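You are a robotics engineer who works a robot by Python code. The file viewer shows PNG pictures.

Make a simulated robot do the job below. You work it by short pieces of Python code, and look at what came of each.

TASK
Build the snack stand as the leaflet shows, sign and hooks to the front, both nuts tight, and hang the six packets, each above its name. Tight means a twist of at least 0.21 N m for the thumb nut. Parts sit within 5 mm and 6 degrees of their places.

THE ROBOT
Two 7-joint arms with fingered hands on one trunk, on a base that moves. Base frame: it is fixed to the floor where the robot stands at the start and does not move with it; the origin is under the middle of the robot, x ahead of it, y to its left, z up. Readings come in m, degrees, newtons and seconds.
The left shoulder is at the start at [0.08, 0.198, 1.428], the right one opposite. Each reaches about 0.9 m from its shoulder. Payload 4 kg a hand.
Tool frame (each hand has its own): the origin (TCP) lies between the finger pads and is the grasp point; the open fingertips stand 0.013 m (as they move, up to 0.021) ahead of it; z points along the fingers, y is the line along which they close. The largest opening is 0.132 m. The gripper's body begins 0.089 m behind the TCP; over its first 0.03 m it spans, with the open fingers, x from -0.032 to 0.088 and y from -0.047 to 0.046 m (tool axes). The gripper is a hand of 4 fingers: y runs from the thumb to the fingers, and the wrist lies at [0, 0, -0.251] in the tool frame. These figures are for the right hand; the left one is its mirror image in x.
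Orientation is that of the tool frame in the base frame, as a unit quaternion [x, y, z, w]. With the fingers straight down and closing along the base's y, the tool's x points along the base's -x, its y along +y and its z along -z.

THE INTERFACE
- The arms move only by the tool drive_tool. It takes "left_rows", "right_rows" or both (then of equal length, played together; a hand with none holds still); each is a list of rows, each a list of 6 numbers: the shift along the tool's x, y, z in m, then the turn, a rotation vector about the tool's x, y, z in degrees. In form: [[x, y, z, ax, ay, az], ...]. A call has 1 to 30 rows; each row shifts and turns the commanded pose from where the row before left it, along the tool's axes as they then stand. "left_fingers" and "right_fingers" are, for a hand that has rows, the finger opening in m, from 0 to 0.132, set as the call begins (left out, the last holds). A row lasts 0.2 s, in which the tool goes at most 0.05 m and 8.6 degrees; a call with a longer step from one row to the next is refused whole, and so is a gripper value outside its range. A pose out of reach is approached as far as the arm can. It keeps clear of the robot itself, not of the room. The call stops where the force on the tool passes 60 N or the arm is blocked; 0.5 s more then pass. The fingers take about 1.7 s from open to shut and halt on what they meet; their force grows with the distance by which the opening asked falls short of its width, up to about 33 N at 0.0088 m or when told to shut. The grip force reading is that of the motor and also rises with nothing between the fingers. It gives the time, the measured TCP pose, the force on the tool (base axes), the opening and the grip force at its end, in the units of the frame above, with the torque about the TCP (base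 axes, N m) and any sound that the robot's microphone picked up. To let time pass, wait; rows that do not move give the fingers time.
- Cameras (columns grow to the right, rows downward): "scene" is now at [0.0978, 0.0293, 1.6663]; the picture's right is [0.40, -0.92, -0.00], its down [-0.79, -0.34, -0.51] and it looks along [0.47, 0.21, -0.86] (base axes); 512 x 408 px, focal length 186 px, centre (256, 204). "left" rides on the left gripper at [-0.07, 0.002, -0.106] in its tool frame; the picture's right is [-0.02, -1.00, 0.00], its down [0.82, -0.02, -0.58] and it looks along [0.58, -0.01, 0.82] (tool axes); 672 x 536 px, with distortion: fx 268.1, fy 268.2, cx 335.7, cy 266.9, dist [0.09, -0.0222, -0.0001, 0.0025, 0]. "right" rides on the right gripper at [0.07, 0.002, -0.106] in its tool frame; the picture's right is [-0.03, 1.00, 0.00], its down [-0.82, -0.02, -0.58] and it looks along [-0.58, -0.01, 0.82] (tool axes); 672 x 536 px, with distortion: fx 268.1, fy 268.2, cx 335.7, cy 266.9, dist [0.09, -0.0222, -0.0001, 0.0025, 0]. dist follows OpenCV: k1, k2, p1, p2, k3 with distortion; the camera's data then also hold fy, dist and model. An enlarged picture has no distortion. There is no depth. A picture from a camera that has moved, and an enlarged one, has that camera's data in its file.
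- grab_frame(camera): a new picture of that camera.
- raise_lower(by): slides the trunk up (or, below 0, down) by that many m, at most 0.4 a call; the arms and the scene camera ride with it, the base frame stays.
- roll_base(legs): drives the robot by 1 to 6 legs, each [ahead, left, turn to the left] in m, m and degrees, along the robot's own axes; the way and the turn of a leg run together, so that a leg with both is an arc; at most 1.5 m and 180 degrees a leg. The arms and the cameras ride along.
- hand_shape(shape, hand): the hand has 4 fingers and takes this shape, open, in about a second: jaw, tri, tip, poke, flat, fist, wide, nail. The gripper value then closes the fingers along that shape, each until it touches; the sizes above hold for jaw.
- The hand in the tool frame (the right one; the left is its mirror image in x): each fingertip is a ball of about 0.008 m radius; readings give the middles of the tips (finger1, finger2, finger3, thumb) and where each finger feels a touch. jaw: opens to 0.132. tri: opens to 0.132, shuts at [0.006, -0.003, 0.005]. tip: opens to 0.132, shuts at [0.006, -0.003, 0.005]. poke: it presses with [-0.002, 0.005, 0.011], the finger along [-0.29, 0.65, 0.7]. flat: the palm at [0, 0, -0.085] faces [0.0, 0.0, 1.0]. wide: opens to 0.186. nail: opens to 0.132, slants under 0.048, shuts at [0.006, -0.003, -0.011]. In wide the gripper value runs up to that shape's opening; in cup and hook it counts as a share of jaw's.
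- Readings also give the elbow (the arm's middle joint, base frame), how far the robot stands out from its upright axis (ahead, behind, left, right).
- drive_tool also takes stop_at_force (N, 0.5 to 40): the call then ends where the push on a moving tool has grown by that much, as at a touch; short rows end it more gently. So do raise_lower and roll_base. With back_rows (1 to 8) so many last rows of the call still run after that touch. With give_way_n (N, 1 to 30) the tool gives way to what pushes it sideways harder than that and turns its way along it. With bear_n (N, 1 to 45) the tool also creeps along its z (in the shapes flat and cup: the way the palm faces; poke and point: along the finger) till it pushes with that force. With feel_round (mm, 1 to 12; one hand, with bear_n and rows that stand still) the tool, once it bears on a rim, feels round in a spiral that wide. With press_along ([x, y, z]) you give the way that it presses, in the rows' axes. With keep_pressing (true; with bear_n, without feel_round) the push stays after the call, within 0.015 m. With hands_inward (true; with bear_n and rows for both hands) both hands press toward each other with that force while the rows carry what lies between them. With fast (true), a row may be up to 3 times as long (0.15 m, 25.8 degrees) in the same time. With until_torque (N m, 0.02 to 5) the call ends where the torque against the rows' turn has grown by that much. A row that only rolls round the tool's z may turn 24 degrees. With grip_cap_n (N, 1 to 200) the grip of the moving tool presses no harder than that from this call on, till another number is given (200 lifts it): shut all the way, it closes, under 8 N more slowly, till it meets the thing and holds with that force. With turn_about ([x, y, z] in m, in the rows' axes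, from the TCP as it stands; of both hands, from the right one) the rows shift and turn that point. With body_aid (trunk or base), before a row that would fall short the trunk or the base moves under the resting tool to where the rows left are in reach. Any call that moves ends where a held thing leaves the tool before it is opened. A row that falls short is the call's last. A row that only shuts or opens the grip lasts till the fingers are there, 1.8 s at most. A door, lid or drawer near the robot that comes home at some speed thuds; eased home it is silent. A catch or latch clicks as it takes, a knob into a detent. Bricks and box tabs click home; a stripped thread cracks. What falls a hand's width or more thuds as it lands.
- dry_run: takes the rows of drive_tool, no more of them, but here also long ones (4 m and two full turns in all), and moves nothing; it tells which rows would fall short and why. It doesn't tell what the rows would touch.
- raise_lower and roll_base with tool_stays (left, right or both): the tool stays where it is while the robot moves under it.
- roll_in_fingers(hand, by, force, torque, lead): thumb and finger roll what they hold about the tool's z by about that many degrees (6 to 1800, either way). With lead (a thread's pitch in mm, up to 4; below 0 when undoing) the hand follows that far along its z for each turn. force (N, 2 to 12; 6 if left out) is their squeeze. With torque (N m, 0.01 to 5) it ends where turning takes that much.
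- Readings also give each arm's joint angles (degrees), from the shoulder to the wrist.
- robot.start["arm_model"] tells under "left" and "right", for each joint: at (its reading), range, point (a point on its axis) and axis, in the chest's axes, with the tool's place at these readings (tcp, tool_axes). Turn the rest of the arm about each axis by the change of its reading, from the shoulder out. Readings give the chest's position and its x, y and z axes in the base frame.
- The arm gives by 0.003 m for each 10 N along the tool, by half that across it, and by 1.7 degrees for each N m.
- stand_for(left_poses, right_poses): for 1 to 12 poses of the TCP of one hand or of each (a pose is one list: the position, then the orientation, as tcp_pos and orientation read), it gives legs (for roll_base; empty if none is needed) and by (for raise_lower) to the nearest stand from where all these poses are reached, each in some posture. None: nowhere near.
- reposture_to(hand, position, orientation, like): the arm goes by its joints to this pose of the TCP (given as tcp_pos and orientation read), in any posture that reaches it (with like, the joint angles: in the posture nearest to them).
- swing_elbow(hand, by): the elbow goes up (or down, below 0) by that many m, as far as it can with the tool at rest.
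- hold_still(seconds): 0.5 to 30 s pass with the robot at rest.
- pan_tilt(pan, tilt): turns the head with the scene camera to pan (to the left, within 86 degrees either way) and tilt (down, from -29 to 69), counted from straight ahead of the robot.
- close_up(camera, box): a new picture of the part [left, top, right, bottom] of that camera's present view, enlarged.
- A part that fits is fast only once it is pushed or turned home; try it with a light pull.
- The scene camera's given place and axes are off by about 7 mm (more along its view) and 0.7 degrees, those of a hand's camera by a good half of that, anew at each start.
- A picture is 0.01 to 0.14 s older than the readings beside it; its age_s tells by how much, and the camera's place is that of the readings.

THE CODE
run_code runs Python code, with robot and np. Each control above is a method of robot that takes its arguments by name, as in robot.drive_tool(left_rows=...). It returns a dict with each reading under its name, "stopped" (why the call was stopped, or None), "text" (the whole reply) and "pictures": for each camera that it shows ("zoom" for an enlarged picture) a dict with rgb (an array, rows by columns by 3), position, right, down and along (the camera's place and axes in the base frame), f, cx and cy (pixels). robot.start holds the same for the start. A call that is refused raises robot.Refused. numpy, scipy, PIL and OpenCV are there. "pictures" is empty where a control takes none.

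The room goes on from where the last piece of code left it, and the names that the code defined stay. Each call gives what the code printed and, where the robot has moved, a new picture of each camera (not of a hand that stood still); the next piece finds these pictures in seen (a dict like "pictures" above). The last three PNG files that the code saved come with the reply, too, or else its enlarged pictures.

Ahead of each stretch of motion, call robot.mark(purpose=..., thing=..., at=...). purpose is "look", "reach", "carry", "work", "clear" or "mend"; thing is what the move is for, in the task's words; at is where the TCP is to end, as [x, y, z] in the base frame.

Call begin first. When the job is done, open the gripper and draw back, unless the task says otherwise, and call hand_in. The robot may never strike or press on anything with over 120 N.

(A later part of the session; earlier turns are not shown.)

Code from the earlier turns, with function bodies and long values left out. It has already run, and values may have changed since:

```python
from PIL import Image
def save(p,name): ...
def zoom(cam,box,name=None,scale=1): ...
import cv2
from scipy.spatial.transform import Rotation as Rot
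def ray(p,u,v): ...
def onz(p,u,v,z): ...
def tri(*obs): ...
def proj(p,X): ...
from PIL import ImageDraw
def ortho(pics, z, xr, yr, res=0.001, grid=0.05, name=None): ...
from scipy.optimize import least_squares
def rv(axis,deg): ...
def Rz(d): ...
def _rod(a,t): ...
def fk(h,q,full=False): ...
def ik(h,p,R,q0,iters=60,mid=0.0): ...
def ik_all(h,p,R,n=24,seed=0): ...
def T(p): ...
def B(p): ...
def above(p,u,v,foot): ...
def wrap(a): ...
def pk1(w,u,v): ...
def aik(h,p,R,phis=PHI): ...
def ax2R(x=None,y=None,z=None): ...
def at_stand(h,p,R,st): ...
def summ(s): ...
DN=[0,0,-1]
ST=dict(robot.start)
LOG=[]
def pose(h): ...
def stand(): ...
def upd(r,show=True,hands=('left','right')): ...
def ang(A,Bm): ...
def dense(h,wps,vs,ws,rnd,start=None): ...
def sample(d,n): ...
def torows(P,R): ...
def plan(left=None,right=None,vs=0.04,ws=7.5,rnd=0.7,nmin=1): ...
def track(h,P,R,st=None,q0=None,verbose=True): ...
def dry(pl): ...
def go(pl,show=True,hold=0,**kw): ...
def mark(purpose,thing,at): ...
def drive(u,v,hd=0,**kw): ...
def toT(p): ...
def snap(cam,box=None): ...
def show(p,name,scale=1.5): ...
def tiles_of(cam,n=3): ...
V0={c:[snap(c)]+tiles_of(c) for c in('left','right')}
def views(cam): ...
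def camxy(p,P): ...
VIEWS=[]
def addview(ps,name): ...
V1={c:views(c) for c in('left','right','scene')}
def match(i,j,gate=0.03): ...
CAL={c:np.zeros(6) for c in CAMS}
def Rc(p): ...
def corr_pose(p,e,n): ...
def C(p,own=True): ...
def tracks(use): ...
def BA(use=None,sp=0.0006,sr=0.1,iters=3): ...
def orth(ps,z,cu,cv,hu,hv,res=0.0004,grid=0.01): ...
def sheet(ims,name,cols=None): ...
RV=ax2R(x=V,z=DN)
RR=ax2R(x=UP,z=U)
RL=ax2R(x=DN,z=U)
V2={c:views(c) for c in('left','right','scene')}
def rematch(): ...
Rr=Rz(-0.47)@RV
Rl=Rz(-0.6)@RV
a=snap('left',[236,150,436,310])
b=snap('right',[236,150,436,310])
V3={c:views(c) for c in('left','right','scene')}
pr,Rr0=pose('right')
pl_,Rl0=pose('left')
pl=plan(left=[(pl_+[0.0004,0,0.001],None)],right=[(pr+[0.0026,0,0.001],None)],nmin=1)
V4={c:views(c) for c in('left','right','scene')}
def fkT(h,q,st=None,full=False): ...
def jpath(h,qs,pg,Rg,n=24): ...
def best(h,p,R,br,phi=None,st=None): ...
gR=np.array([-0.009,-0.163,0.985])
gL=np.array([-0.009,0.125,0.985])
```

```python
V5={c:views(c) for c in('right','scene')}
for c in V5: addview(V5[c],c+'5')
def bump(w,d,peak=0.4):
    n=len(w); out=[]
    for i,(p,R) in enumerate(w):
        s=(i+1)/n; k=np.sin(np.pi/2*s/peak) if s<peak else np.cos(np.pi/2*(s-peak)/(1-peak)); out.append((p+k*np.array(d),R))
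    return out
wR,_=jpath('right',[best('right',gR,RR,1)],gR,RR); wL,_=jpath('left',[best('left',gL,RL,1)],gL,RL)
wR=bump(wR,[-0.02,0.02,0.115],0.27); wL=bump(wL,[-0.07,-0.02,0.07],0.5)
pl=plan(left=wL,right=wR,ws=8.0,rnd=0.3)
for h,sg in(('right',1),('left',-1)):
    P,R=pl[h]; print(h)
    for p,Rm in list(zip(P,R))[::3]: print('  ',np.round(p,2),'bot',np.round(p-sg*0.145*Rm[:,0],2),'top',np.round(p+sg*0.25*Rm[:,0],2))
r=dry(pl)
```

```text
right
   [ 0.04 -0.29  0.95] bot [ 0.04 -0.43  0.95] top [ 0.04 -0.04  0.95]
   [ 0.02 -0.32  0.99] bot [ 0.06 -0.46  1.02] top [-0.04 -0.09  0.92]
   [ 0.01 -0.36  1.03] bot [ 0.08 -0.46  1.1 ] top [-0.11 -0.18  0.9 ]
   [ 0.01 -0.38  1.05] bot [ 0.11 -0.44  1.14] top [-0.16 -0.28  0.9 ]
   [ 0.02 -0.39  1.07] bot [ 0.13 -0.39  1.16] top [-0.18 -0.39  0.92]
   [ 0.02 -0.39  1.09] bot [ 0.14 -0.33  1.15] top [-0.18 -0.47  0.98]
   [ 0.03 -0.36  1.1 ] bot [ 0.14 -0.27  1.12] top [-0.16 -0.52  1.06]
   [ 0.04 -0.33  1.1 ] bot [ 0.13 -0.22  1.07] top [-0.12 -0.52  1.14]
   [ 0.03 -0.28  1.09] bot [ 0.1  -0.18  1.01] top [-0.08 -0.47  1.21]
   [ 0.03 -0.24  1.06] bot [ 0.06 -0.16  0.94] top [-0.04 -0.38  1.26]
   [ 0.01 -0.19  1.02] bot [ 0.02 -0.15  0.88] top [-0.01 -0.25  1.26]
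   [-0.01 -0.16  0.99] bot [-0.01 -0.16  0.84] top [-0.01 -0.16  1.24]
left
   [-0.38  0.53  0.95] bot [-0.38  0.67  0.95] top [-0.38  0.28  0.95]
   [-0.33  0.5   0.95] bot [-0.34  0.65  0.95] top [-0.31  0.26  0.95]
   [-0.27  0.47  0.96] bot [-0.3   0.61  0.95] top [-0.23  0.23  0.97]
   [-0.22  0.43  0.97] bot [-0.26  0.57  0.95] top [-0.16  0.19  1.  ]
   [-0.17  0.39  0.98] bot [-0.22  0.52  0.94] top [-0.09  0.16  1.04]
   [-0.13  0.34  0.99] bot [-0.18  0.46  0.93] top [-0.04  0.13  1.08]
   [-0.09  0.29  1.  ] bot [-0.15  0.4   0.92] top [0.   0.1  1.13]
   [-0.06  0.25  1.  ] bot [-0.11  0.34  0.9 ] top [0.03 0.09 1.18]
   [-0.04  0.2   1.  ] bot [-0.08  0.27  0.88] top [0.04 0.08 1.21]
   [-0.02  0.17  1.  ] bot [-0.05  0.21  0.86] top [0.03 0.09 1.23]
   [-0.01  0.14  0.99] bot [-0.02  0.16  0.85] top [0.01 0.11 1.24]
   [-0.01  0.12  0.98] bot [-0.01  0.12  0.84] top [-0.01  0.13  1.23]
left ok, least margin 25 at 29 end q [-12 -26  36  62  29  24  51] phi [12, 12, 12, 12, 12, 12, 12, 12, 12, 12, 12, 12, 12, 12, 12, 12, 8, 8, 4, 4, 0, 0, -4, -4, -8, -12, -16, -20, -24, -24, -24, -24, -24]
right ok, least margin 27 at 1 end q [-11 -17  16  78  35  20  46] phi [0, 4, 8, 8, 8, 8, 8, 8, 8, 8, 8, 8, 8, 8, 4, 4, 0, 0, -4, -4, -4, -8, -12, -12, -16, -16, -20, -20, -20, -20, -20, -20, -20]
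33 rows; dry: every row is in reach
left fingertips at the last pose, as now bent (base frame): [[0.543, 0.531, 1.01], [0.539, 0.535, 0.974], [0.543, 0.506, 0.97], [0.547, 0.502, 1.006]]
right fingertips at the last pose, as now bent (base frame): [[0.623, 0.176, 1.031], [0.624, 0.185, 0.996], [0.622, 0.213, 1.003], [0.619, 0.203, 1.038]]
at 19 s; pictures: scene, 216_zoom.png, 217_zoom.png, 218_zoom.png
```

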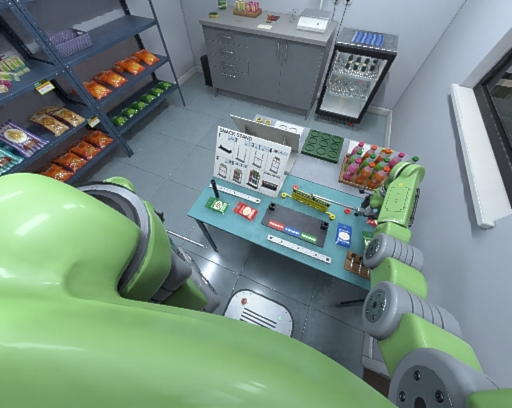

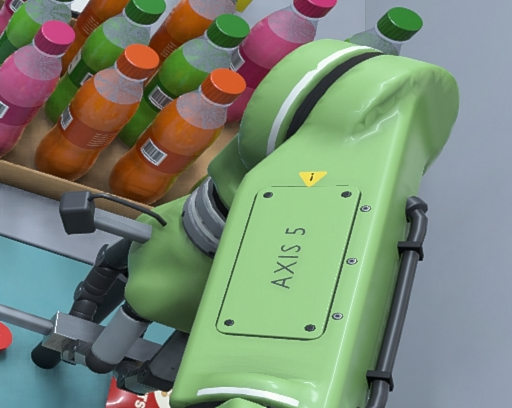

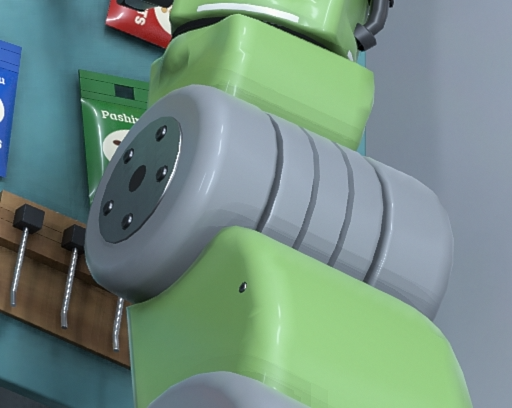

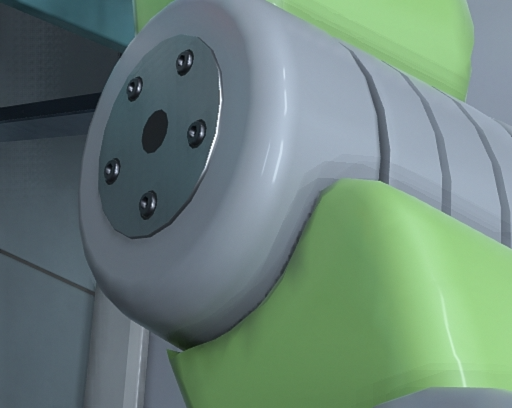

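```python
def nopic(): Image.new('RGB',(8,8)).save('z.png')
def sample(d,n,ease=True):
    c,Pd,Q=d; w=np.ones(n)
    if n>=4 and ease: w[0]=0.55;w[-1]=0.35;w[-2]=0.75
    s=np.r_[0,np.cumsum(w)]/w.sum()*399; i=np.arange(400)
    P=np.c_[[np.interp(s,i,Pd[:,k]) for k in range(3)]].T; R=Rot.from_quat(np.c_[[np.interp(s,i,Q[:,k]) for k in range(4)]].T).as_matrix()
    return P,R
pl={h:sample(dense(h,w,0.04,8,0.3),30,False) for h,w in(('left',wL),('right',wR))}
mx={h:(np.linalg.norm(np.array(torows(*v))[:,:3],axis=1).max(),np.linalg.norm(np.array(torows(*v))[:,3:],axis=1).max()) for h,v in pl.items()}; print(mx)
r=dry(pl)
if 'every row is in reach' in r['text'] and max(m[1] for m in mx.values())<8.6:
    mark('carry','posts',gR); r=go(pl)
    V6={c:views(c) for c in('left','right','scene')}
    for c in V6: addview(V6[c],c+'6')
nopic()
```

```text
{'left': (np.float64(0.022694179291454463), np.float64(4.539355455499203)), 'right': (np.float64(0.0240939100323423), np.float64(8.345248554890894))}
left ok, least margin 25 at 26 end q [-12 -31  50  49  23  28  55] phi [12, 12, 12, 12, 12, 12, 12, 12, 12, 12, 12, 12, 12, 12, 12, 8, 8, 4, 4, 0, 0, -4, -4, -8, -12, -20, -24, -28, -28, -28]
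right ok, least margin 29 at 1 end q [-11 -26  37  62  27  24  53] phi [0, 4, 8, 8, 8, 8, 8, 8, 8, 8, 8, 8, 4, 4, 4, 0, 0, -4, -4, -8, -8, -12, -16, -16, -20, -20, -24, -24, -24, -24]
30 rows; dry: every row is in reach
left fingertips at the last pose, as now bent (base frame): [[0.545, 0.518, 1.002], [0.544, 0.518, 0.966], [0.549, 0.489, 0.966], [0.549, 0.489, 1.002]]
right fingertips at the last pose, as now bent (base frame): [[0.603, 0.205, 1.001], [0.603, 0.205, 0.965], [0.597, 0.234, 0.965], [0.596, 0.234, 1.001]]
t 26.0 stopped: None stand [-0.606 -0.02   0.132  1.42 ]
  left [-0.0075  0.1231  0.9836] x [-0.005  0.003 -1.   ] z [ 1.    -0.002 -0.005] F [ 0.8  0.1 -3.9] M [ 0.    0.   -0.01] w 0.0163 gf 32.8 q [-11 -31  51  49  22  28  56] elb [-0.525  0.177  1.128]
  right [-0.0063 -0.164   0.9835] x [-0.002  0.004  1.   ] z [1.    0.002 0.002] F [-0.9 -0.2 -1.6] M [ 0.01 -0.02  0.02] w 0.0162 gf 33.1 q [-11 -11   4  84  37  19  45] elb [-0.544 -0.223  1.085]
  extra {'left_touch': [[-0.018, 0.0108, 0.0042], [0.0174, 0.0097, 0.0043], [0.0182, -0.0095, 0.004], [-0.0174, -0.0084, 0.0042]], 'right_touch': [[0.0179, 0.01, 0.005], [-0.0178, 0.0095, 0.0048], [-0.0178, -0.0102, 0.0043], [0.0181, -0.0097, 0.0044]], "left joints allow a turn about the tool's z of": [230.0, -120.0], "right joints allow a turn about the tool's z of": [130.0, -230.0]}
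at 26 s; pictures: scene, right, left, z.png
```

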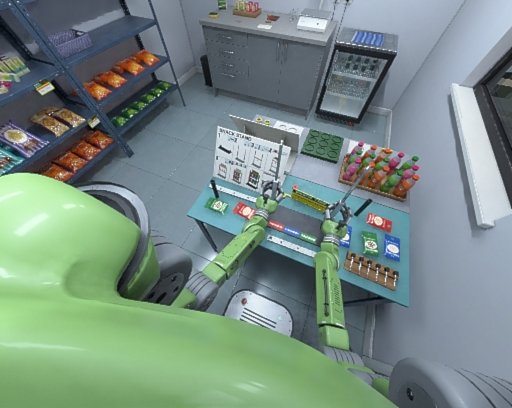

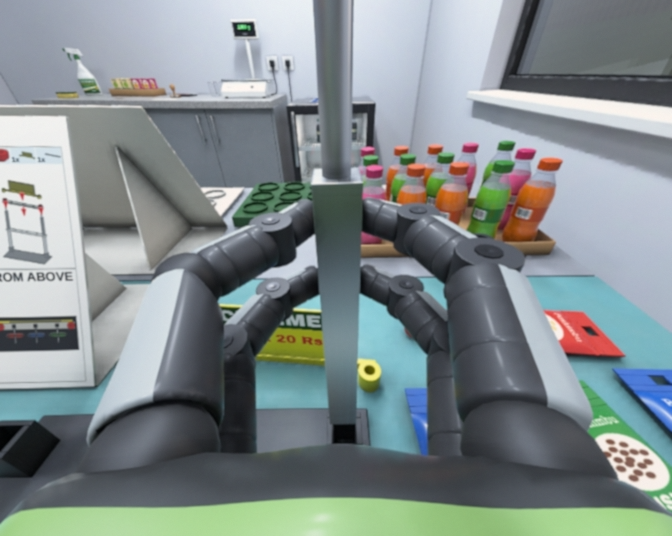

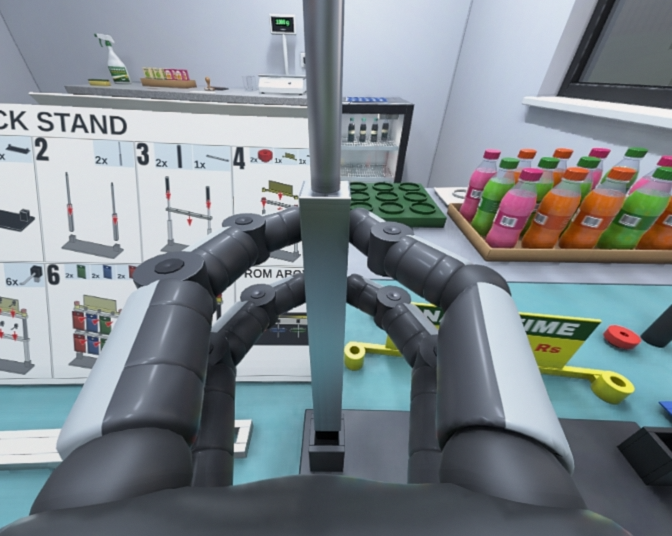

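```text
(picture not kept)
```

```python
import time; t0=time.time()
rematch(); print(time.time()-t0)
use=[i for i,v in enumerate(VIEWS) if v['name'] not in('scene2','scene4')]
X,tr=BA(use,sp=0.0008,sr=0.15,iters=2); print(time.time()-t0)
lab=X[(np.abs(X[:,1])<0.13)&(X[:,0]<-0.07)&(X[:,0]>-0.115)]; print('label z',np.median(lab[:,2]))
zr=snap('right',[290,385,400,473]); zl=snap('left',[272,395,382,483])
zr2=snap('right',[283,140,393,228]); zl2=snap('left',[270,150,380,238])
sheet([Image.fromarray(p['rgb']) for p in(zl,zr,zl2,zr2)],'a.png',2)
```

```text
13.456969976425171
left [ 4.5  -3.2  -0.56  0.16 -0.05  0.24] +- [0.53 0.67 0.64 0.12 0.09 0.08]
right [-0.82 -0.07 -1.86 -0.05 -0.25  0.18] +- [0.42 0.43 0.62 0.07 0.07 0.07]
scene [-3.04 -5.37 -8.95  0.02  0.79  0.75] +- [0.88 0.95 0.85 0.09 0.08 0.08]
  left0 [ 0.09  1.09  0.01 -0.19  0.04  0.02] 162
  right0 [ 0.1  -0.55  0.34 -0.05  0.01  0.06] 374
  scene0 [-0.22  0.22 -0.17 -0.03  0.01  0.01] 1410
  left1 [ 0.58 -0.05  0.55 -0.04 -0.05 -0.  ] 385
  right1 [-0.14  0.26  1.81  0.07 -0.05 -0.03] 800
  scene1 [ 0.31 -0.75  0.39 -0.07 -0.    0.01] 1074
  left2 [-2.59 -1.7   0.11  0.12  0.15 -0.33] 233
  right2 [-0.13  0.33  0.28 -0.04 -0.03 -0.03] 502
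  left3 [-0.14  0.89  0.09 -0.06 -0.01 -0.06] 13
  right3 [-0.78 -0.7  -0.53  0.06 -0.07  0.01] 71
  scene3 [ 0.06 -0.16 -0.25 -0.03 -0.    0.01] 1847
  left4 [ 1.98 -0.28  0.04  0.2  -0.09  0.17] 230
  right4 [ 0.57  0.31 -1.05 -0.01 -0.03  0.02] 518
  right5 [ 0.46 -0.03 -0.94  0.01  0.07  0.  ] 227
  scene5 [-0.4   0.26 -0.06  0.    0.03 -0.01] 1889
  left6 [ 0.4  -0.17 -0.85 -0.   -0.04  0.25] 43
  right6 [-0.13  0.38 -0.05 -0.04  0.06 -0.  ] 138
  scene6 [0.16 0.29 0.02 0.01 0.01 0.01] 2255
4146 tracks, median err mm 0.09268316252434036
129.63336491584778
label z 0.7631277190026635
at 26 s; pictures: a.png
```

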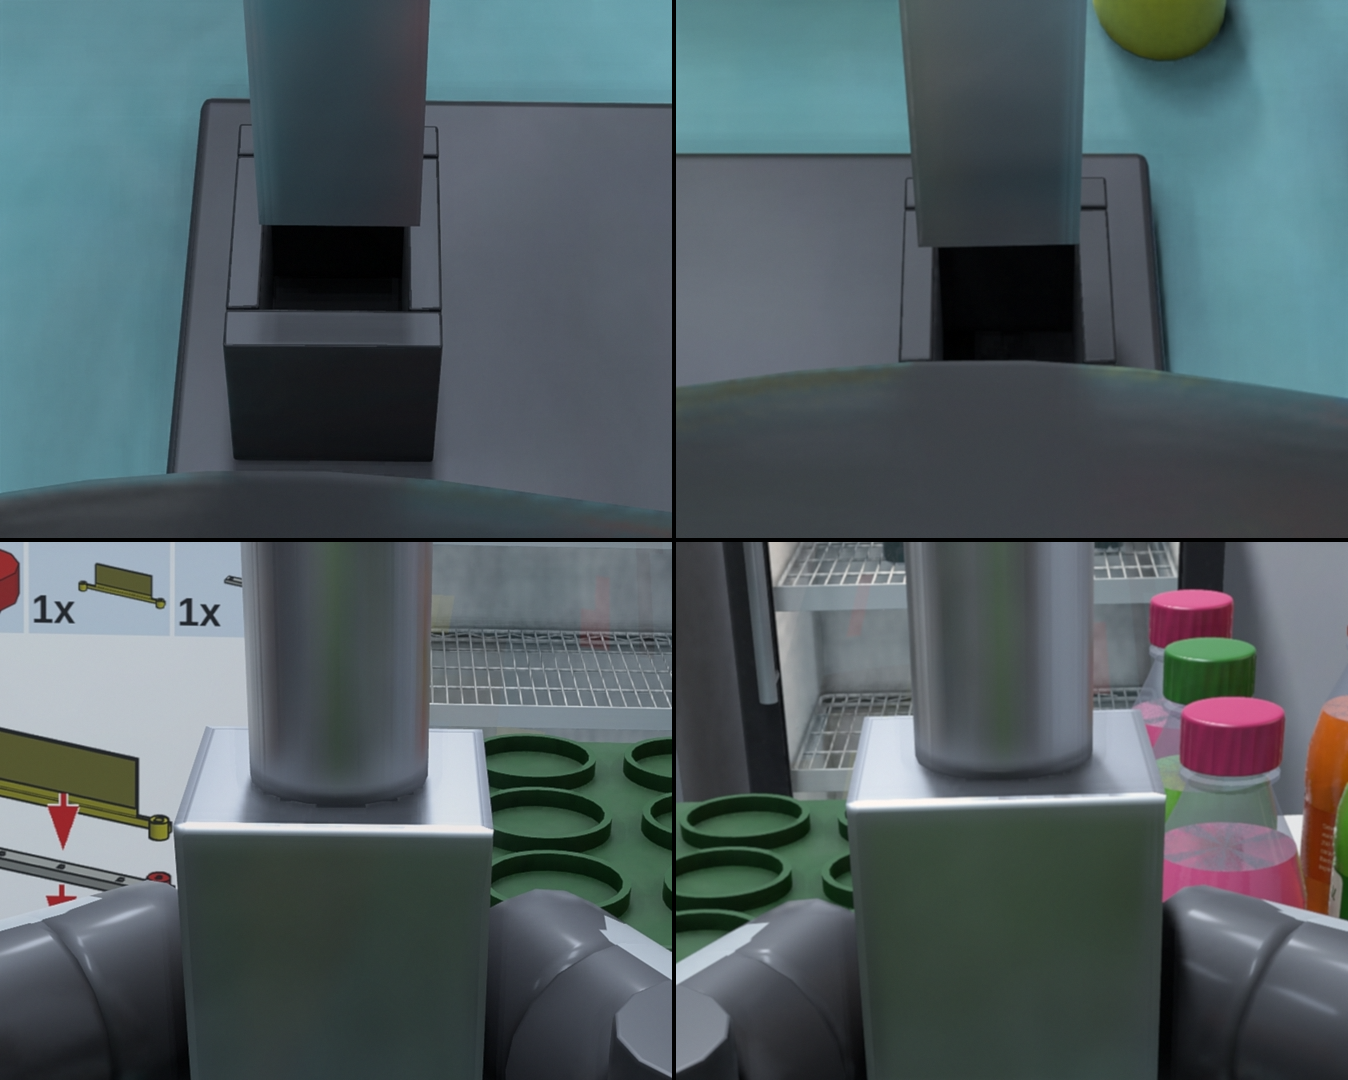

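```python
def fit(obs,p0,R0=np.eye(3),free=(1,1,1,1,1,1),prior=None):
    "obs: (picture,u,v,point in part frame)"
    free=np.array(free,bool); rs=[ray(C(p),u,v)+(np.array(X,float),) for p,u,v,X in obs]
    def P(z):
        x=np.zeros(6); x[free]=z; return np.array(p0)+x[:3],Rot.from_rotvec(x[3:]).as_matrix()@R0
    def res(z):
        p,R=P(z); e=np.concatenate([np.cross(p+R@X-o,d) for o,d,X in rs])
        return e if prior is None else np.r_[e,z*np.array(prior)[free]]
    s=least_squares(res,np.zeros(free.sum()),x_scale=0.01); p,R=P(s.x)
    print('  fit',p,'rot',np.round(np.degrees(Rot.from_matrix(R).as_rotvec()),2),'res mm',np.round(np.linalg.norm(s.fun[:3*len(rs)].reshape(-1,3),axis=1)*1000,2))
    return p,R
for a in(0.0097,0.01):
  for Lq in (0.182,):
    print(a,Lq)
    pL=fit([(zl,259,224,[-a,a,0]),(zl,420,225,[-a,-a,0]),(zl2,176,287,[-a,a,Lq]),(zl2,491,288,[-a,-a,Lq]),(zl2,207,188,[a,a,Lq]),(zl2,479,190,[a,-a,Lq])],[0,0.125,0.84])
    pR=fit([(zr,242,246,[-a,a,0]),(zr,403,244,[-a,-a,0]),(zr2,172,264,[-a,a,Lq]),(zr2,485,257,[-a,-a,Lq]),(zr2,190,176,[a,a,Lq]),(zr2,465,170,[a,-a,Lq])],[0,-0.16,0.84])
print('sockets')
for z in(0.802,0.804):
    print(z,[onz(C(zl),u,v,z)[:2] for u,v in[(239,125),(438,127),(225,346),(442,347),(260,308),(410,309)]])
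    print(z,[onz(C(zr),u,v,z)[:2] for u,v in[(230,178),(429,178),(223,360),(439,360),(254,360),(408,360)]])
sheet([orth(v,0.803,-0.003,-0.162,0.025,0.025,0.00015) for v in (V1['scene'],V1['right'],V1['left'],[zr])]+[orth(v,0.803,-0.003,0.126,0.025,0.025,0.00015) for v in (V1['scene'],V3['scene'],V1['left'],[zl])],'c.png',4)
```

```text
0.0097 0.182
  fit [-0.0057  0.1227  0.8373] rot [-0.18  0.05 -0.26] res mm [0.25 0.23 0.05 0.11 0.09 0.03]
  fit [-0.0055 -0.1647  0.839 ] rot [-0.05  0.1   0.2 ] res mm [0.22 0.23 0.1  0.07 0.1  0.1 ]
0.01 0.182
  fit [-0.005   0.1227  0.8364] rot [-0.2   0.7  -0.27] res mm [0.02 0.03 0.11 0.05 0.05 0.08]
  fit [-0.0048 -0.1647  0.8382] rot [-0.06  0.76  0.2 ] res mm [0.04 0.04 0.15 0.17 0.14 0.04]
sockets
0.802 [array([0.0144, 0.1386]), array([0.0142, 0.1087]), array([-0.0152,  0.1384]), array([-0.0153,  0.109 ]), array([-0.0105,  0.134 ]), array([-0.0106,  0.1133])]
0.802 [array([ 0.0119, -0.151 ]), array([ 0.0116, -0.1807]), array([-0.0129, -0.1507]), array([-0.0131, -0.1803]), array([-0.0129, -0.155 ]), array([-0.0131, -0.1761])]
0.804 [array([0.0134, 0.1384]), array([0.0132, 0.1088]), array([-0.0159,  0.1383]), array([-0.016 ,  0.1091]), array([-0.0113,  0.1338]), array([-0.0114,  0.1133])]
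0.804 [array([ 0.0108, -0.1511]), array([ 0.0106, -0.1806]), array([-0.0137, -0.1508]), array([-0.0139, -0.1802]), array([-0.0137, -0.1551]), array([-0.0139, -0.176 ])]
at 26 s; pictures: c.png
```

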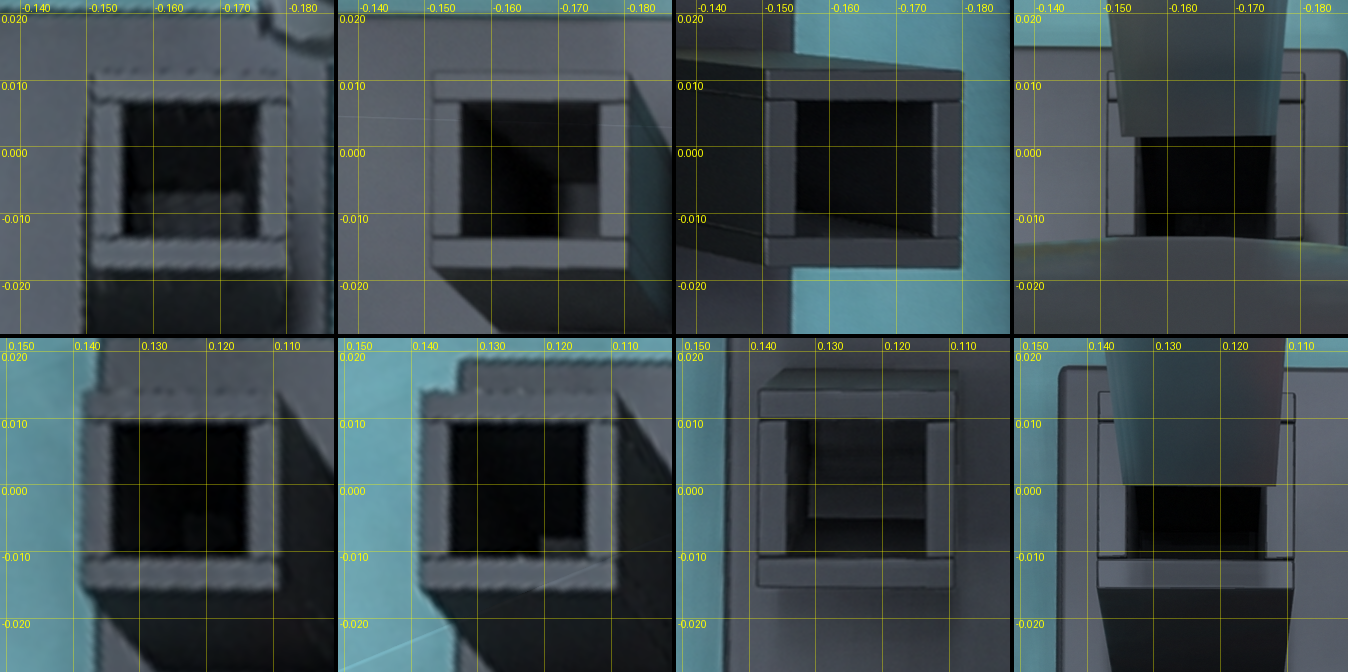

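```python
def rel(h,dp=(0,0,0),w=(0,0,0),about=None):
    p,R=pose(h); Q=Rot.from_rotvec(np.radians(w)).as_matrix(); a=p if about is None else np.array(about)
    return (a+Q@(p-a)+np.array(dp),Q@R)
SK={'right':np.array([-0.0032,-0.1656,0.803]),'left':np.array([-0.0008,0.1236,0.803])}
mark('carry','posts',[-0.004,-0.165,0.951])
pl=plan(left=[rel('left',[0.0046,0.0009,-0.031],[0.2,-0.15,-0.22],[-0.0054,0.1227,0.837])],right=[rel('right',[0.002,-0.0009,-0.0325],[0.05,-0.2,-0.68],[-0.0052,-0.1647,0.8386])],vs=0.012,nmin=4)
r=go(pl)
zr=snap('right',[290,370,400,458]); zl=snap('left',[272,385,382,473])
sheet([Image.fromarray(p['rgb']) for p in(zl,zr)],'a.png',2)
def look(cam,X,w=85,h=None):
    f=C(snap(cam)); LOG.pop(); c=proj(f,X)[0]; h=h or w*0.8; W,H=(512,408) if cam=='scene' else (672,536)
    u=np.clip(c[0]-w/2,0,W-w); v=np.clip(c[1]-h/2,0,H-h); return snap(cam,[u,v,u+w,v+h])
a=look('left',SK['right'],100); b=look('right',SK['left'],100)
sheet([Image.fromarray(p['rgb']) for p in(a,b)],'b.png',2)
```

```text
t 28.2 stopped: None stand [-0.606 -0.02   0.127  1.42 ]
  left [-0.0044  0.1238  0.9522] x [ 0.002  0.004 -1.   ] z [ 1.    -0.003  0.002] F [ 0.5  0.2 -2.2] M [-0.02  0.01 -0.03] w 0.0162 gf 33.5 q [-11 -24  43  45  15  33  60] elb [-0.511  0.175  1.12 ]
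  right [-0.0067 -0.1656  0.9512] x [-0.001  0.002  1.   ] z [ 1.    -0.009  0.001] F [-0.3 -0.  -2.1] M [0.   0.   0.03] w 0.0162 gf 33.0 q [-11  -7   0  78  26  25  52] elb [-0.534 -0.221  1.081]
  extra {'left_touch': [[-0.0186, 0.011, 0.0038], [0.0183, 0.0107, 0.0039], [0.0173, -0.0106, 0.004], [-0.0181, -0.0084, 0.0041]], 'right_touch': [[0.0177, 0.0108, 0.0049], [-0.0185, 0.0097, 0.0036], [-0.018, -0.0098, 0.0044], [0.0178, -0.01, 0.004]], "left joints allow a turn about the tool's z of": [230.0, -110.0], "right joints allow a turn about the tool's z of": [120.0, -230.0]}
at 28 s; pictures: scene, right, left, a.png, b.png
```

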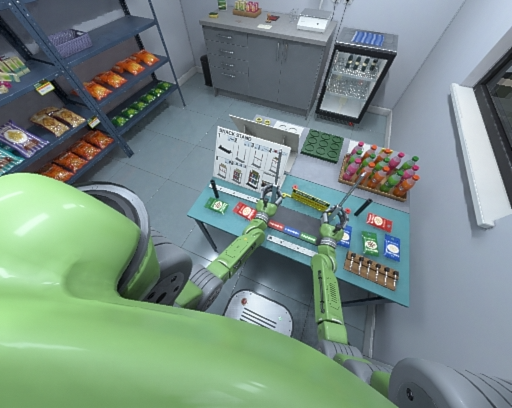

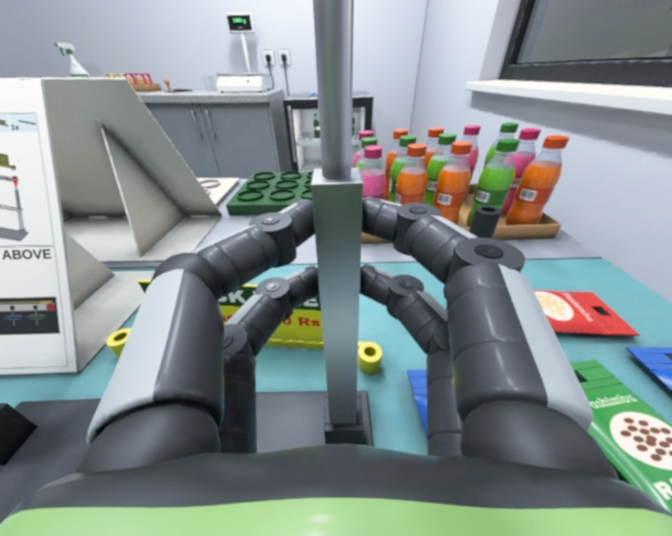

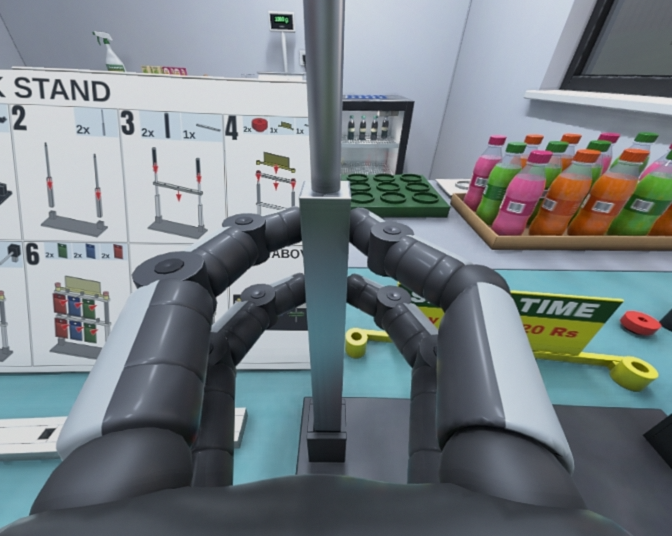

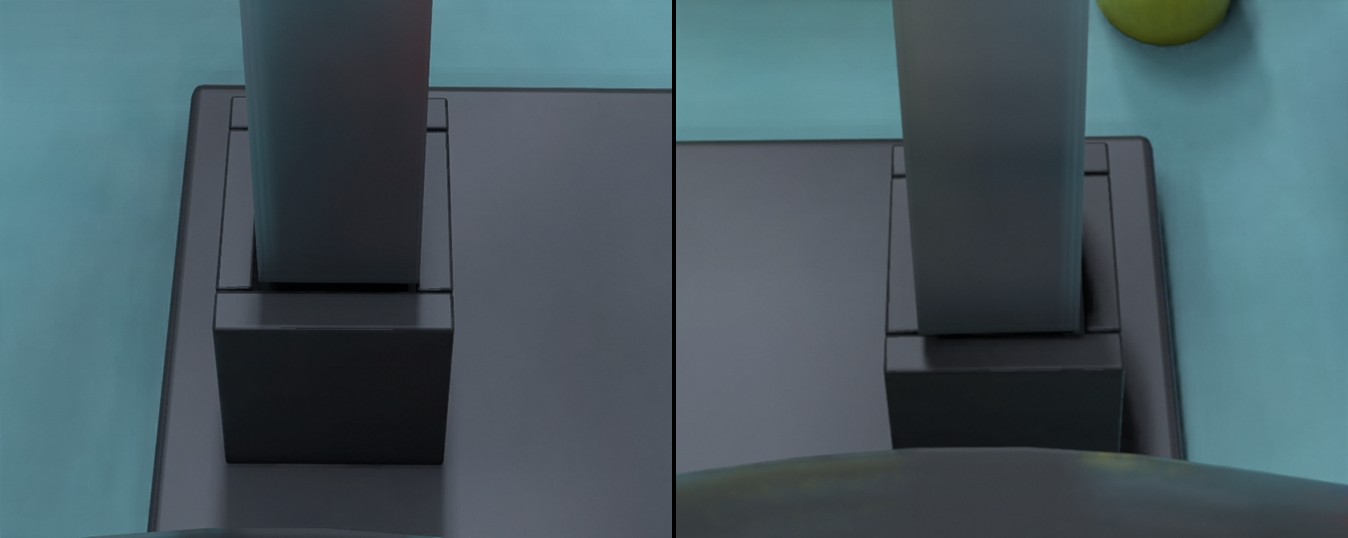

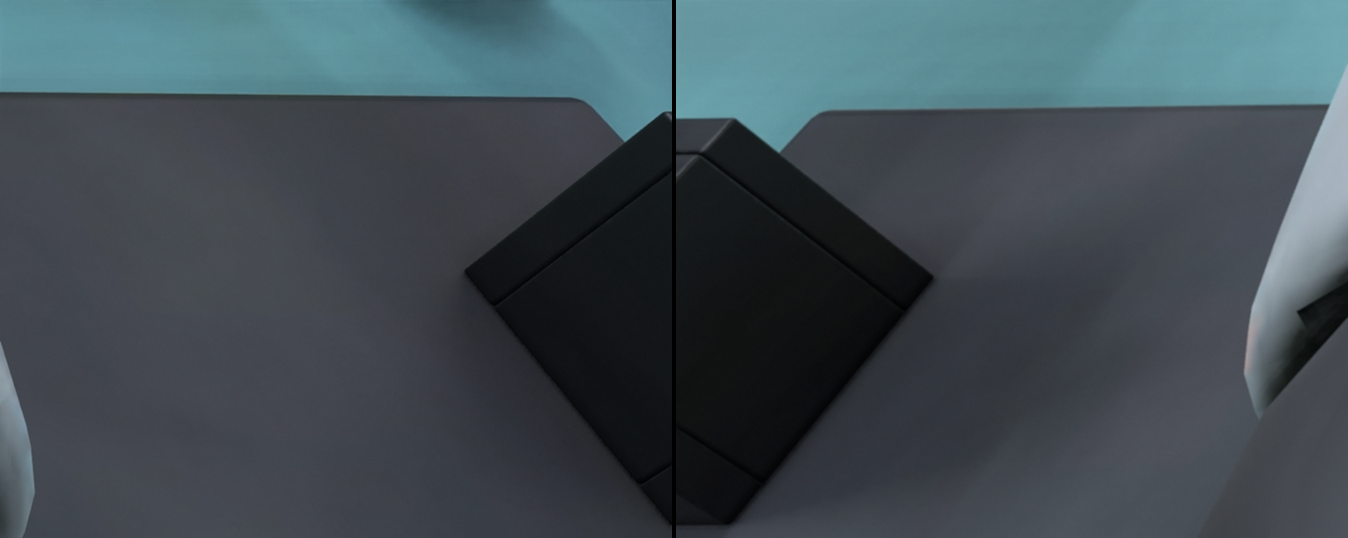

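```python
mark('work','posts',[-0.004,-0.166,0.908])
pl=plan(left=[rel('left',[0.0007,0.0006,0]),rel('left',[0.0007,0.0006,-0.046])],right=[rel('right',[0.0018,-0.0005,0]),rel('right',[0.0018,-0.0005,-0.046])],vs=0.003,rnd=0)
r=go(pl,stop_at_force=5)
zr=snap('right',[280,350,410,454]); zl=snap('left',[262,365,392,469])
sheet([Image.fromarray(p['rgb']) for p in(zl,zr)],'a.png',2)
```

```text
t 32.3 stopped: stopped in row 18 (right hand): the force on the tool changed by as much as was asked; the commanded pose now lies on the row's line, as far along as the tool got stand [-0.606 -0.02   0.126  1.42 ]
  left [-0.0035  0.1254  0.9112] x [ 0.001  0.007 -1.   ] z [ 1.    -0.003  0.001] F [-0.3 -0.8  0.5] M [-0.02  0.01 -0.01] w 0.0163 gf 32.9 q [-11 -15  34  38   8  41  64] elb [-0.486  0.168  1.108]
  right [-0.0061 -0.1657  0.9085] x [-0.004  0.002  1.   ] z [ 1.    -0.006  0.004] F [ 0.6 -0.2  0.9] M [ 0.01 -0.04  0.01] w 0.0166 gf 32.9 q [-11  -1  -4  68  15  34  60] elb [-0.508 -0.214  1.082]
  extra {'left_touch': [[-0.0178, 0.0105, 0.0038], [0.0176, 0.0098, 0.0035], [0.0174, -0.0104, 0.0045], [-0.0169, -0.0093, 0.0039]], 'right_touch': [[0.0183, 0.0097, 0.0053], [-0.018, 0.0105, 0.004], [-0.0178, -0.0105, 0.0039], [0.0173, -0.01, 0.004]], "left joints allow a turn about the tool's z of": [230.0, -110.0], "right joints allow a turn about the tool's z of": [110.0, -230.0], 'stopped in row 18 (right hand)': "the force on the tool changed by as much as was asked; the commanded pose now lies on the row's line, as far along as the tool got"}
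at 32 s; pictures: scene, right, left, a.png
```

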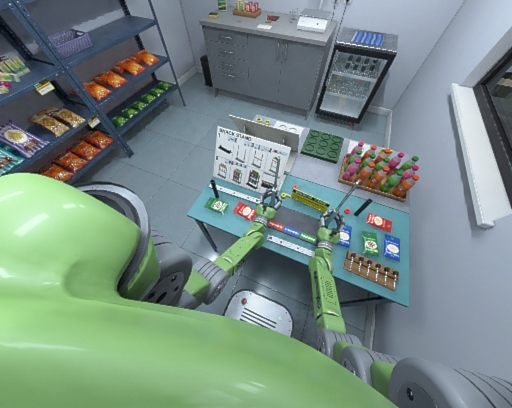

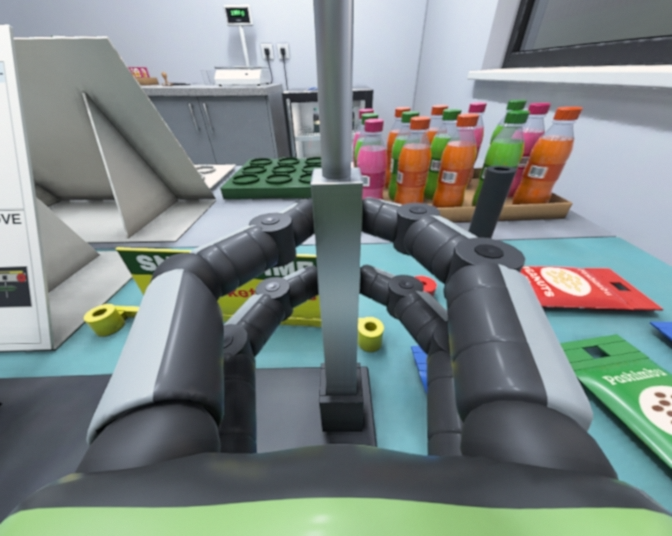

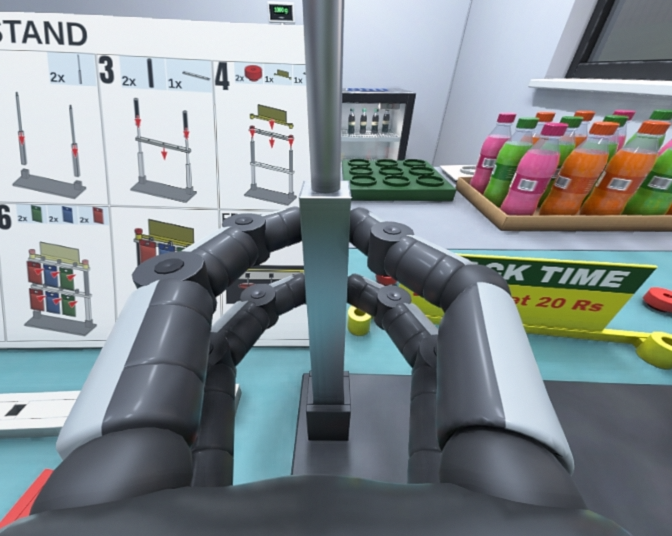

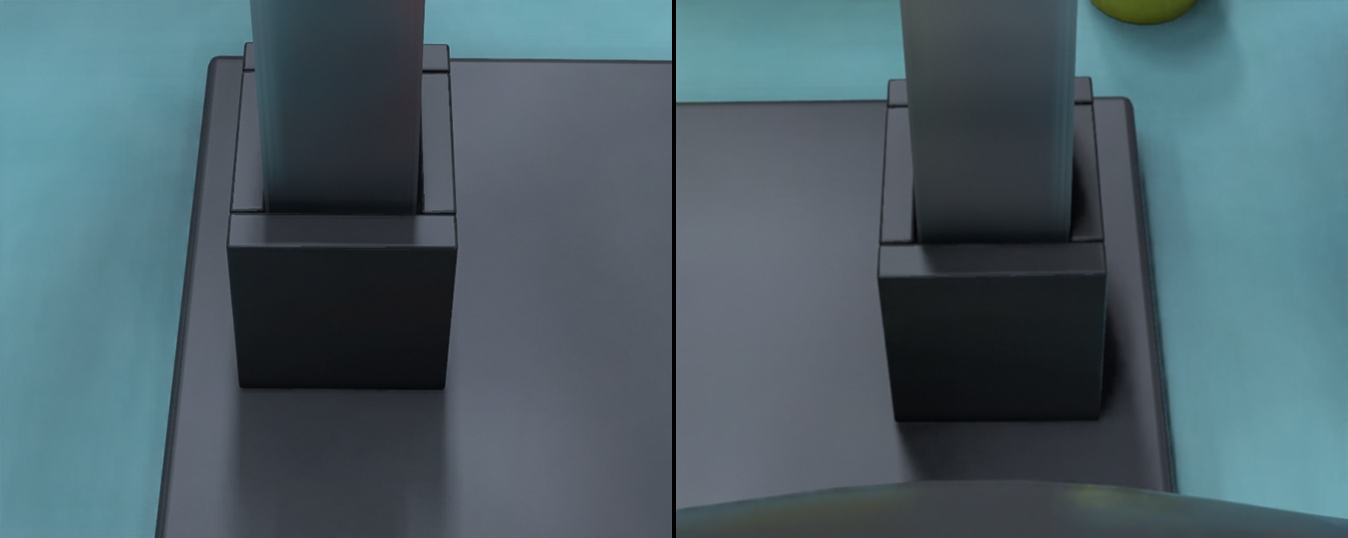

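```python
for VV in(V2,V3,V5): s=VV['right'][0]['st']; print(s['stands out'],T(s['right_tcp_pos'])-T(s['chest position']),T(s['left_tcp_pos'])-T(s['chest position']),s['right_joint angles'])
sheet([orth(v,0.765,0.008,0.365,0.035,0.18,0.0003) for v in (V3['scene'],V1['left'],V5['scene'])]+[orth(v,0.765,-0.162,-0.075,0.035,0.18,0.0003) for v in (V3['scene'],V0['left'])],'a.png',1)
def crop(ps,X,w=0.05,n=300):
    "virtual view toward X, from the sharpest picture of a set; returns a pinhole picture"
    ps=[C(p) for p in (ps if isinstance(ps,list) else [ps])]; p0=ps[0]; o=p0['position']; a=np.array(X)-o; D=np.linalg.norm(a); a/=D
    r=np.cross(p0['down'],a); r/=np.linalg.norm(r); d=np.cross(a,r); f=n*D/w
    uu,vv=np.meshgrid(np.arange(n),np.arange(n)); P=o+a+((uu.ravel()-n/2)/f)[:,None]*r+((vv.ravel()-n/2)/f)[:,None]*d
    out=np.zeros((n,n,3),np.uint8)
    for p in sorted(ps,key=lambda p:p['f']):
        if (a@p['along'])<0.2: continue
        uv=proj(p,P).astype(np.float32); h,ww=p['rgb'].shape[:2]; m=((uv[:,0]>=0)&(uv[:,0]<ww-1)&(uv[:,1]>=0)&(uv[:,1]<h-1)).reshape(n,n)
        if m.any(): out[m]=cv2.remap(p['rgb'],uv[:,0].reshape(n,n),uv[:,1].reshape(n,n),cv2.INTER_CUBIC)[m]
    return dict(rgb=out,position=o,right=r,down=d,along=a,f=f,cx=n/2,cy=n/2,cam='none',key=None)
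CAL['none']=np.zeros(6)
def IM(p,ticks=50):
    im=Image.fromarray(p['rgb']).copy(); d=ImageDraw.Draw(im,'RGBA')
    if ticks:
        for x in range(ticks,im.width,ticks):
            for y in range(ticks,im.height,ticks): d.line([(x-2,y),(x+2,y)],fill=(255,0,255,200)); d.line([(x,y-2),(x,y+2)],fill=(255,0,255,200))
    return im
c1=crop(V3['scene'],[0.1,0.25,0.9],0.4,450); c2=crop(V6['right'],[0.1,0.25,0.9],0.4,450); c3=crop(V5['scene'],[0.1,0.25,0.9],0.4,450)
sheet([IM(c) for c in(c1,c2,c3)],'b.png')
```

```text
[0.701, 0.275, 0.6, 0.322] [ 0.634  -0.2652 -0.4349] [ 0.2303  0.5482 -0.4352] [6.7, 34.6, 19.8, 46.8, 135.5, 126.3, 128.6]
[0.705, 0.275, 0.598, 0.331] [ 0.6401 -0.2716 -0.4702] [ 0.2337  0.5464 -0.4715] [7.4, 40.0, 9.2, 46.3, 140.7, 117.4, 133.1]
[0.704, 0.275, 0.6, 0.329] [ 0.6439 -0.2694 -0.4677] [ 0.2311  0.5452 -0.4687] [7.4, 39.9, 9.8, 45.9, 141.0, 116.9, 133.4]
at 32 s; pictures: a.png, b.png
```

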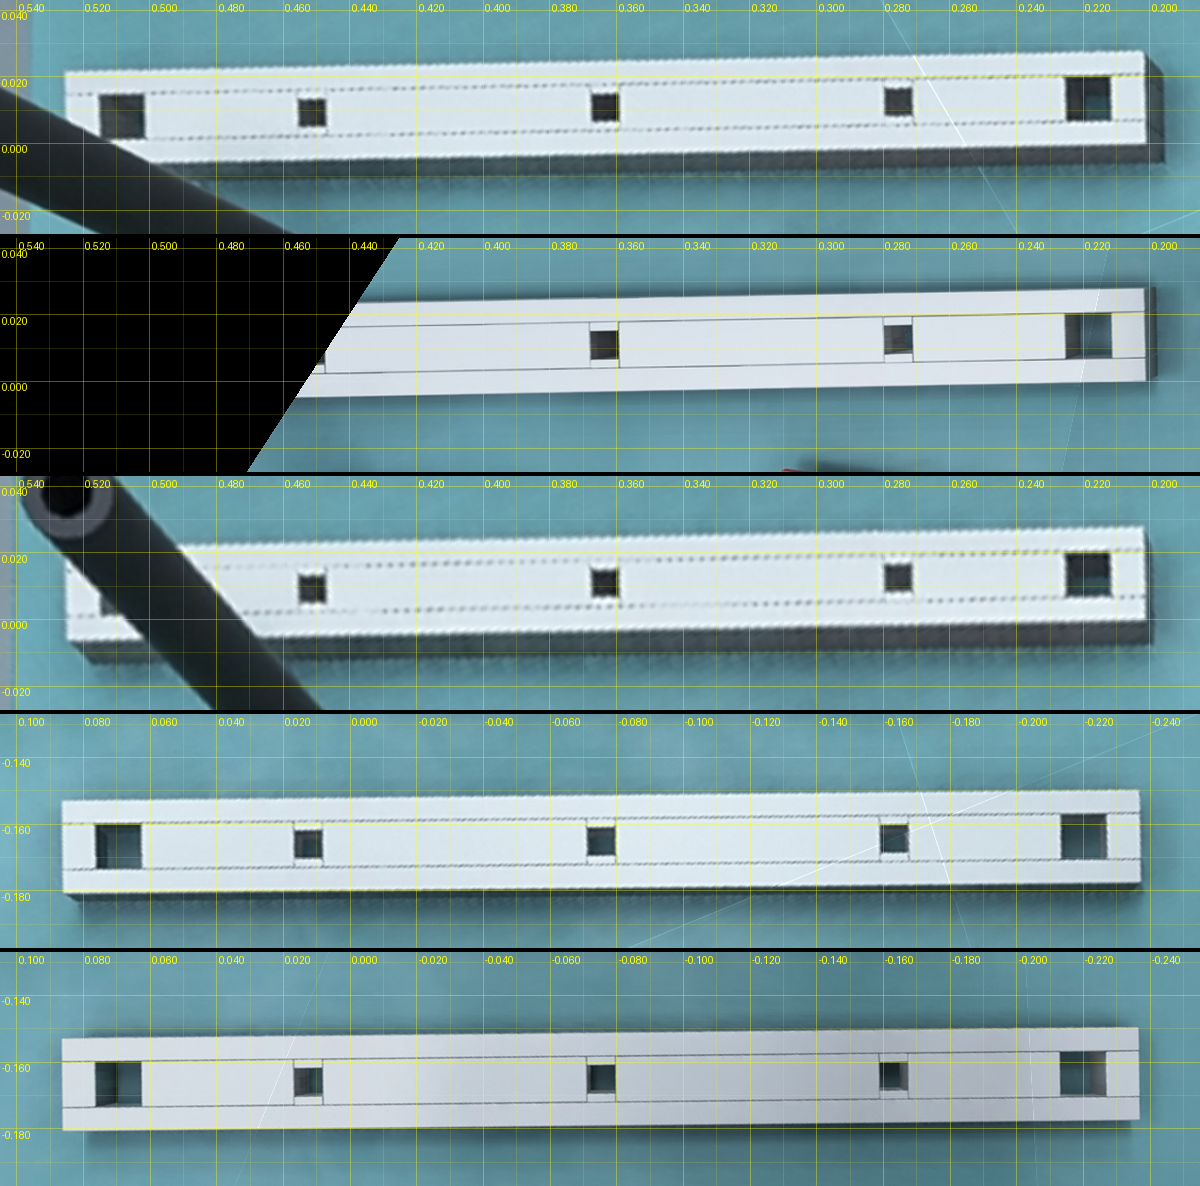

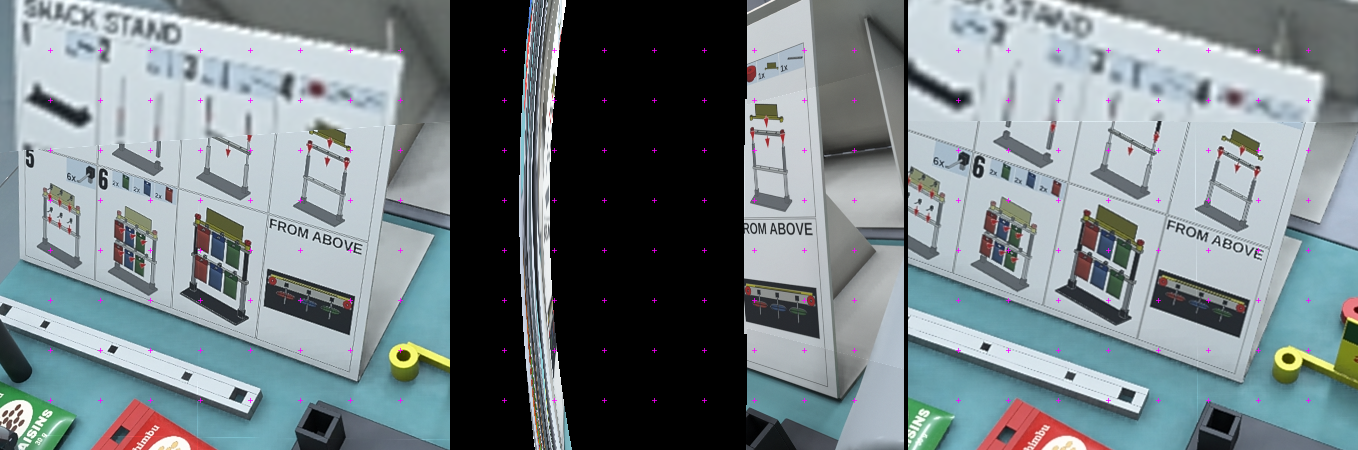

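```python
print(tri((c1,401,57),(c3,415,74)),tri((c1,359,381),(c3,335,382),(c2,385,398)))
def jseg(h,pa,Ra,qa,pb,Rb,qb,n=12):
    F=[fkT(h,qa+(qb-qa)*i/n) for i in range(n+1)]; pa=np.array(pa);pb=np.array(pb)
    d0=pa-F[0][0]; d1=pb-F[-1][0]; w0=Rot.from_matrix(Ra@F[0][1].T).as_rotvec(); w1=Rot.from_matrix(Rb@F[-1][1].T).as_rotvec()
    return [(F[i][0]+d0+(d1-d0)*i/n,Rot.from_rotvec(w0+(w1-w0)*i/n).as_matrix()@F[i][1]) for i in range(1,n+1)]
RB=Rz(1.09)@RV
A=np.array([-0.10,0.21,0.94]); Bp=np.array([0.005,0.3635,0.92])
qa=best('left',A,RL,1); qb=best('left',Bp,RB,-1); print(np.round(qa),np.round(qb))
wL=[([-0.075,0.125,0.915],RL),(A,RL)]+jseg('left',A,RL,qa,Bp,RB,qb)
A2=np.array([-0.10,-0.23,0.94]); B2=np.array([-0.10,-0.32,1.02]); RN=ax2R(x=[-0.5,1,0],z=DN)
qa=best('right',A2,RR,1); qb=best('right',B2,RN,-1); print(np.round(qa),np.round(qb))
wR=[([-0.075,-0.166,0.915],RR),(A2,RR)]+jseg('right',A2,RR,qa,B2,RN,qb)
pl=plan(left=wL,right=wR,rnd=0.5)
for h in pl: print(h,[np.round(p,2).tolist() for p in pl[h][0][::2]])
r=dry(pl); nopic()
```

```text
(array([0.2306, 0.1298, 1.0128]), [0.001, 0.001]) (array([0.0745, 0.1241, 0.7562]), [0.0004, 0.0004, 0.0002])
[ 10. -30.  18.  76. -31.  32. 103.] [  19.   39.   12.   38.   34. -108.   16.]
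[  4. -30.  17.  77. -17.  30.  91.] [  14.   -9.   71.   47.   54. -140.   14.]
left [[-0.0, 0.13, 0.91], [-0.06, 0.13, 0.91], [-0.09, 0.18, 0.93], [-0.08, 0.23, 0.92], [-0.04, 0.27, 0.89], [-0.02, 0.3, 0.86], [0.0, 0.32, 0.84], [0.01, 0.34, 0.83], [0.02, 0.35, 0.82], [0.02, 0.35, 0.83], [0.02, 0.36, 0.85], [0.02, 0.36, 0.87], [0.01, 0.36, 0.9], [0.01, 0.36, 0.92]]
right [[-0.01, -0.17, 0.91], [-0.06, -0.17, 0.92], [-0.09, -0.22, 0.93], [-0.07, -0.25, 0.92], [-0.04, -0.27, 0.9], [-0.03, -0.28, 0.88], [-0.02, -0.28, 0.88], [-0.02, -0.28, 0.88], [-0.03, -0.28, 0.89], [-0.04, -0.28, 0.91], [-0.06, -0.29, 0.94], [-0.08, -0.3, 0.97], [-0.09, -0.31, 1.0], [-0.1, -0.32, 1.02]]
left ok, least margin 22 at 26 end q [  19   36   24   24   32 -102   14] phi [-40, -40, -40, -40, -40, -40, -36, -32, -28, -28, -28, -28, -28, -24, -24, -24, -20, -20, -16, -16, -16, -12, -12, -12, -12, -12]
right ok, least margin 24 at 26 end q [  14   -9   71   47   54 -140   14] phi [-36, -36, -36, -36, -36, -36, -36, -32, -28, -24, -20, -16, -12, -12, -8, -4, 0, 4, 4, 8, 8, 8, 12, 12, 12, 12]
26 rows; dry: every row is in reach
left fingertips at the last pose, as now bent (base frame): [[0.531, 0.726, 0.916], [0.524, 0.761, 0.916], [0.495, 0.755, 0.916], [0.503, 0.719, 0.916]]
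right fingertips at the last pose, as now bent (base frame): [[0.534, 0.072, 1.016], [0.556, 0.043, 1.017], [0.533, 0.027, 1.017], [0.511, 0.056, 1.017]]
at 32 s; pictures: scene, z.png
```

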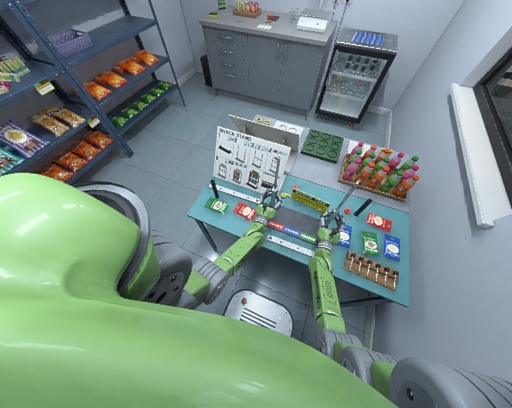

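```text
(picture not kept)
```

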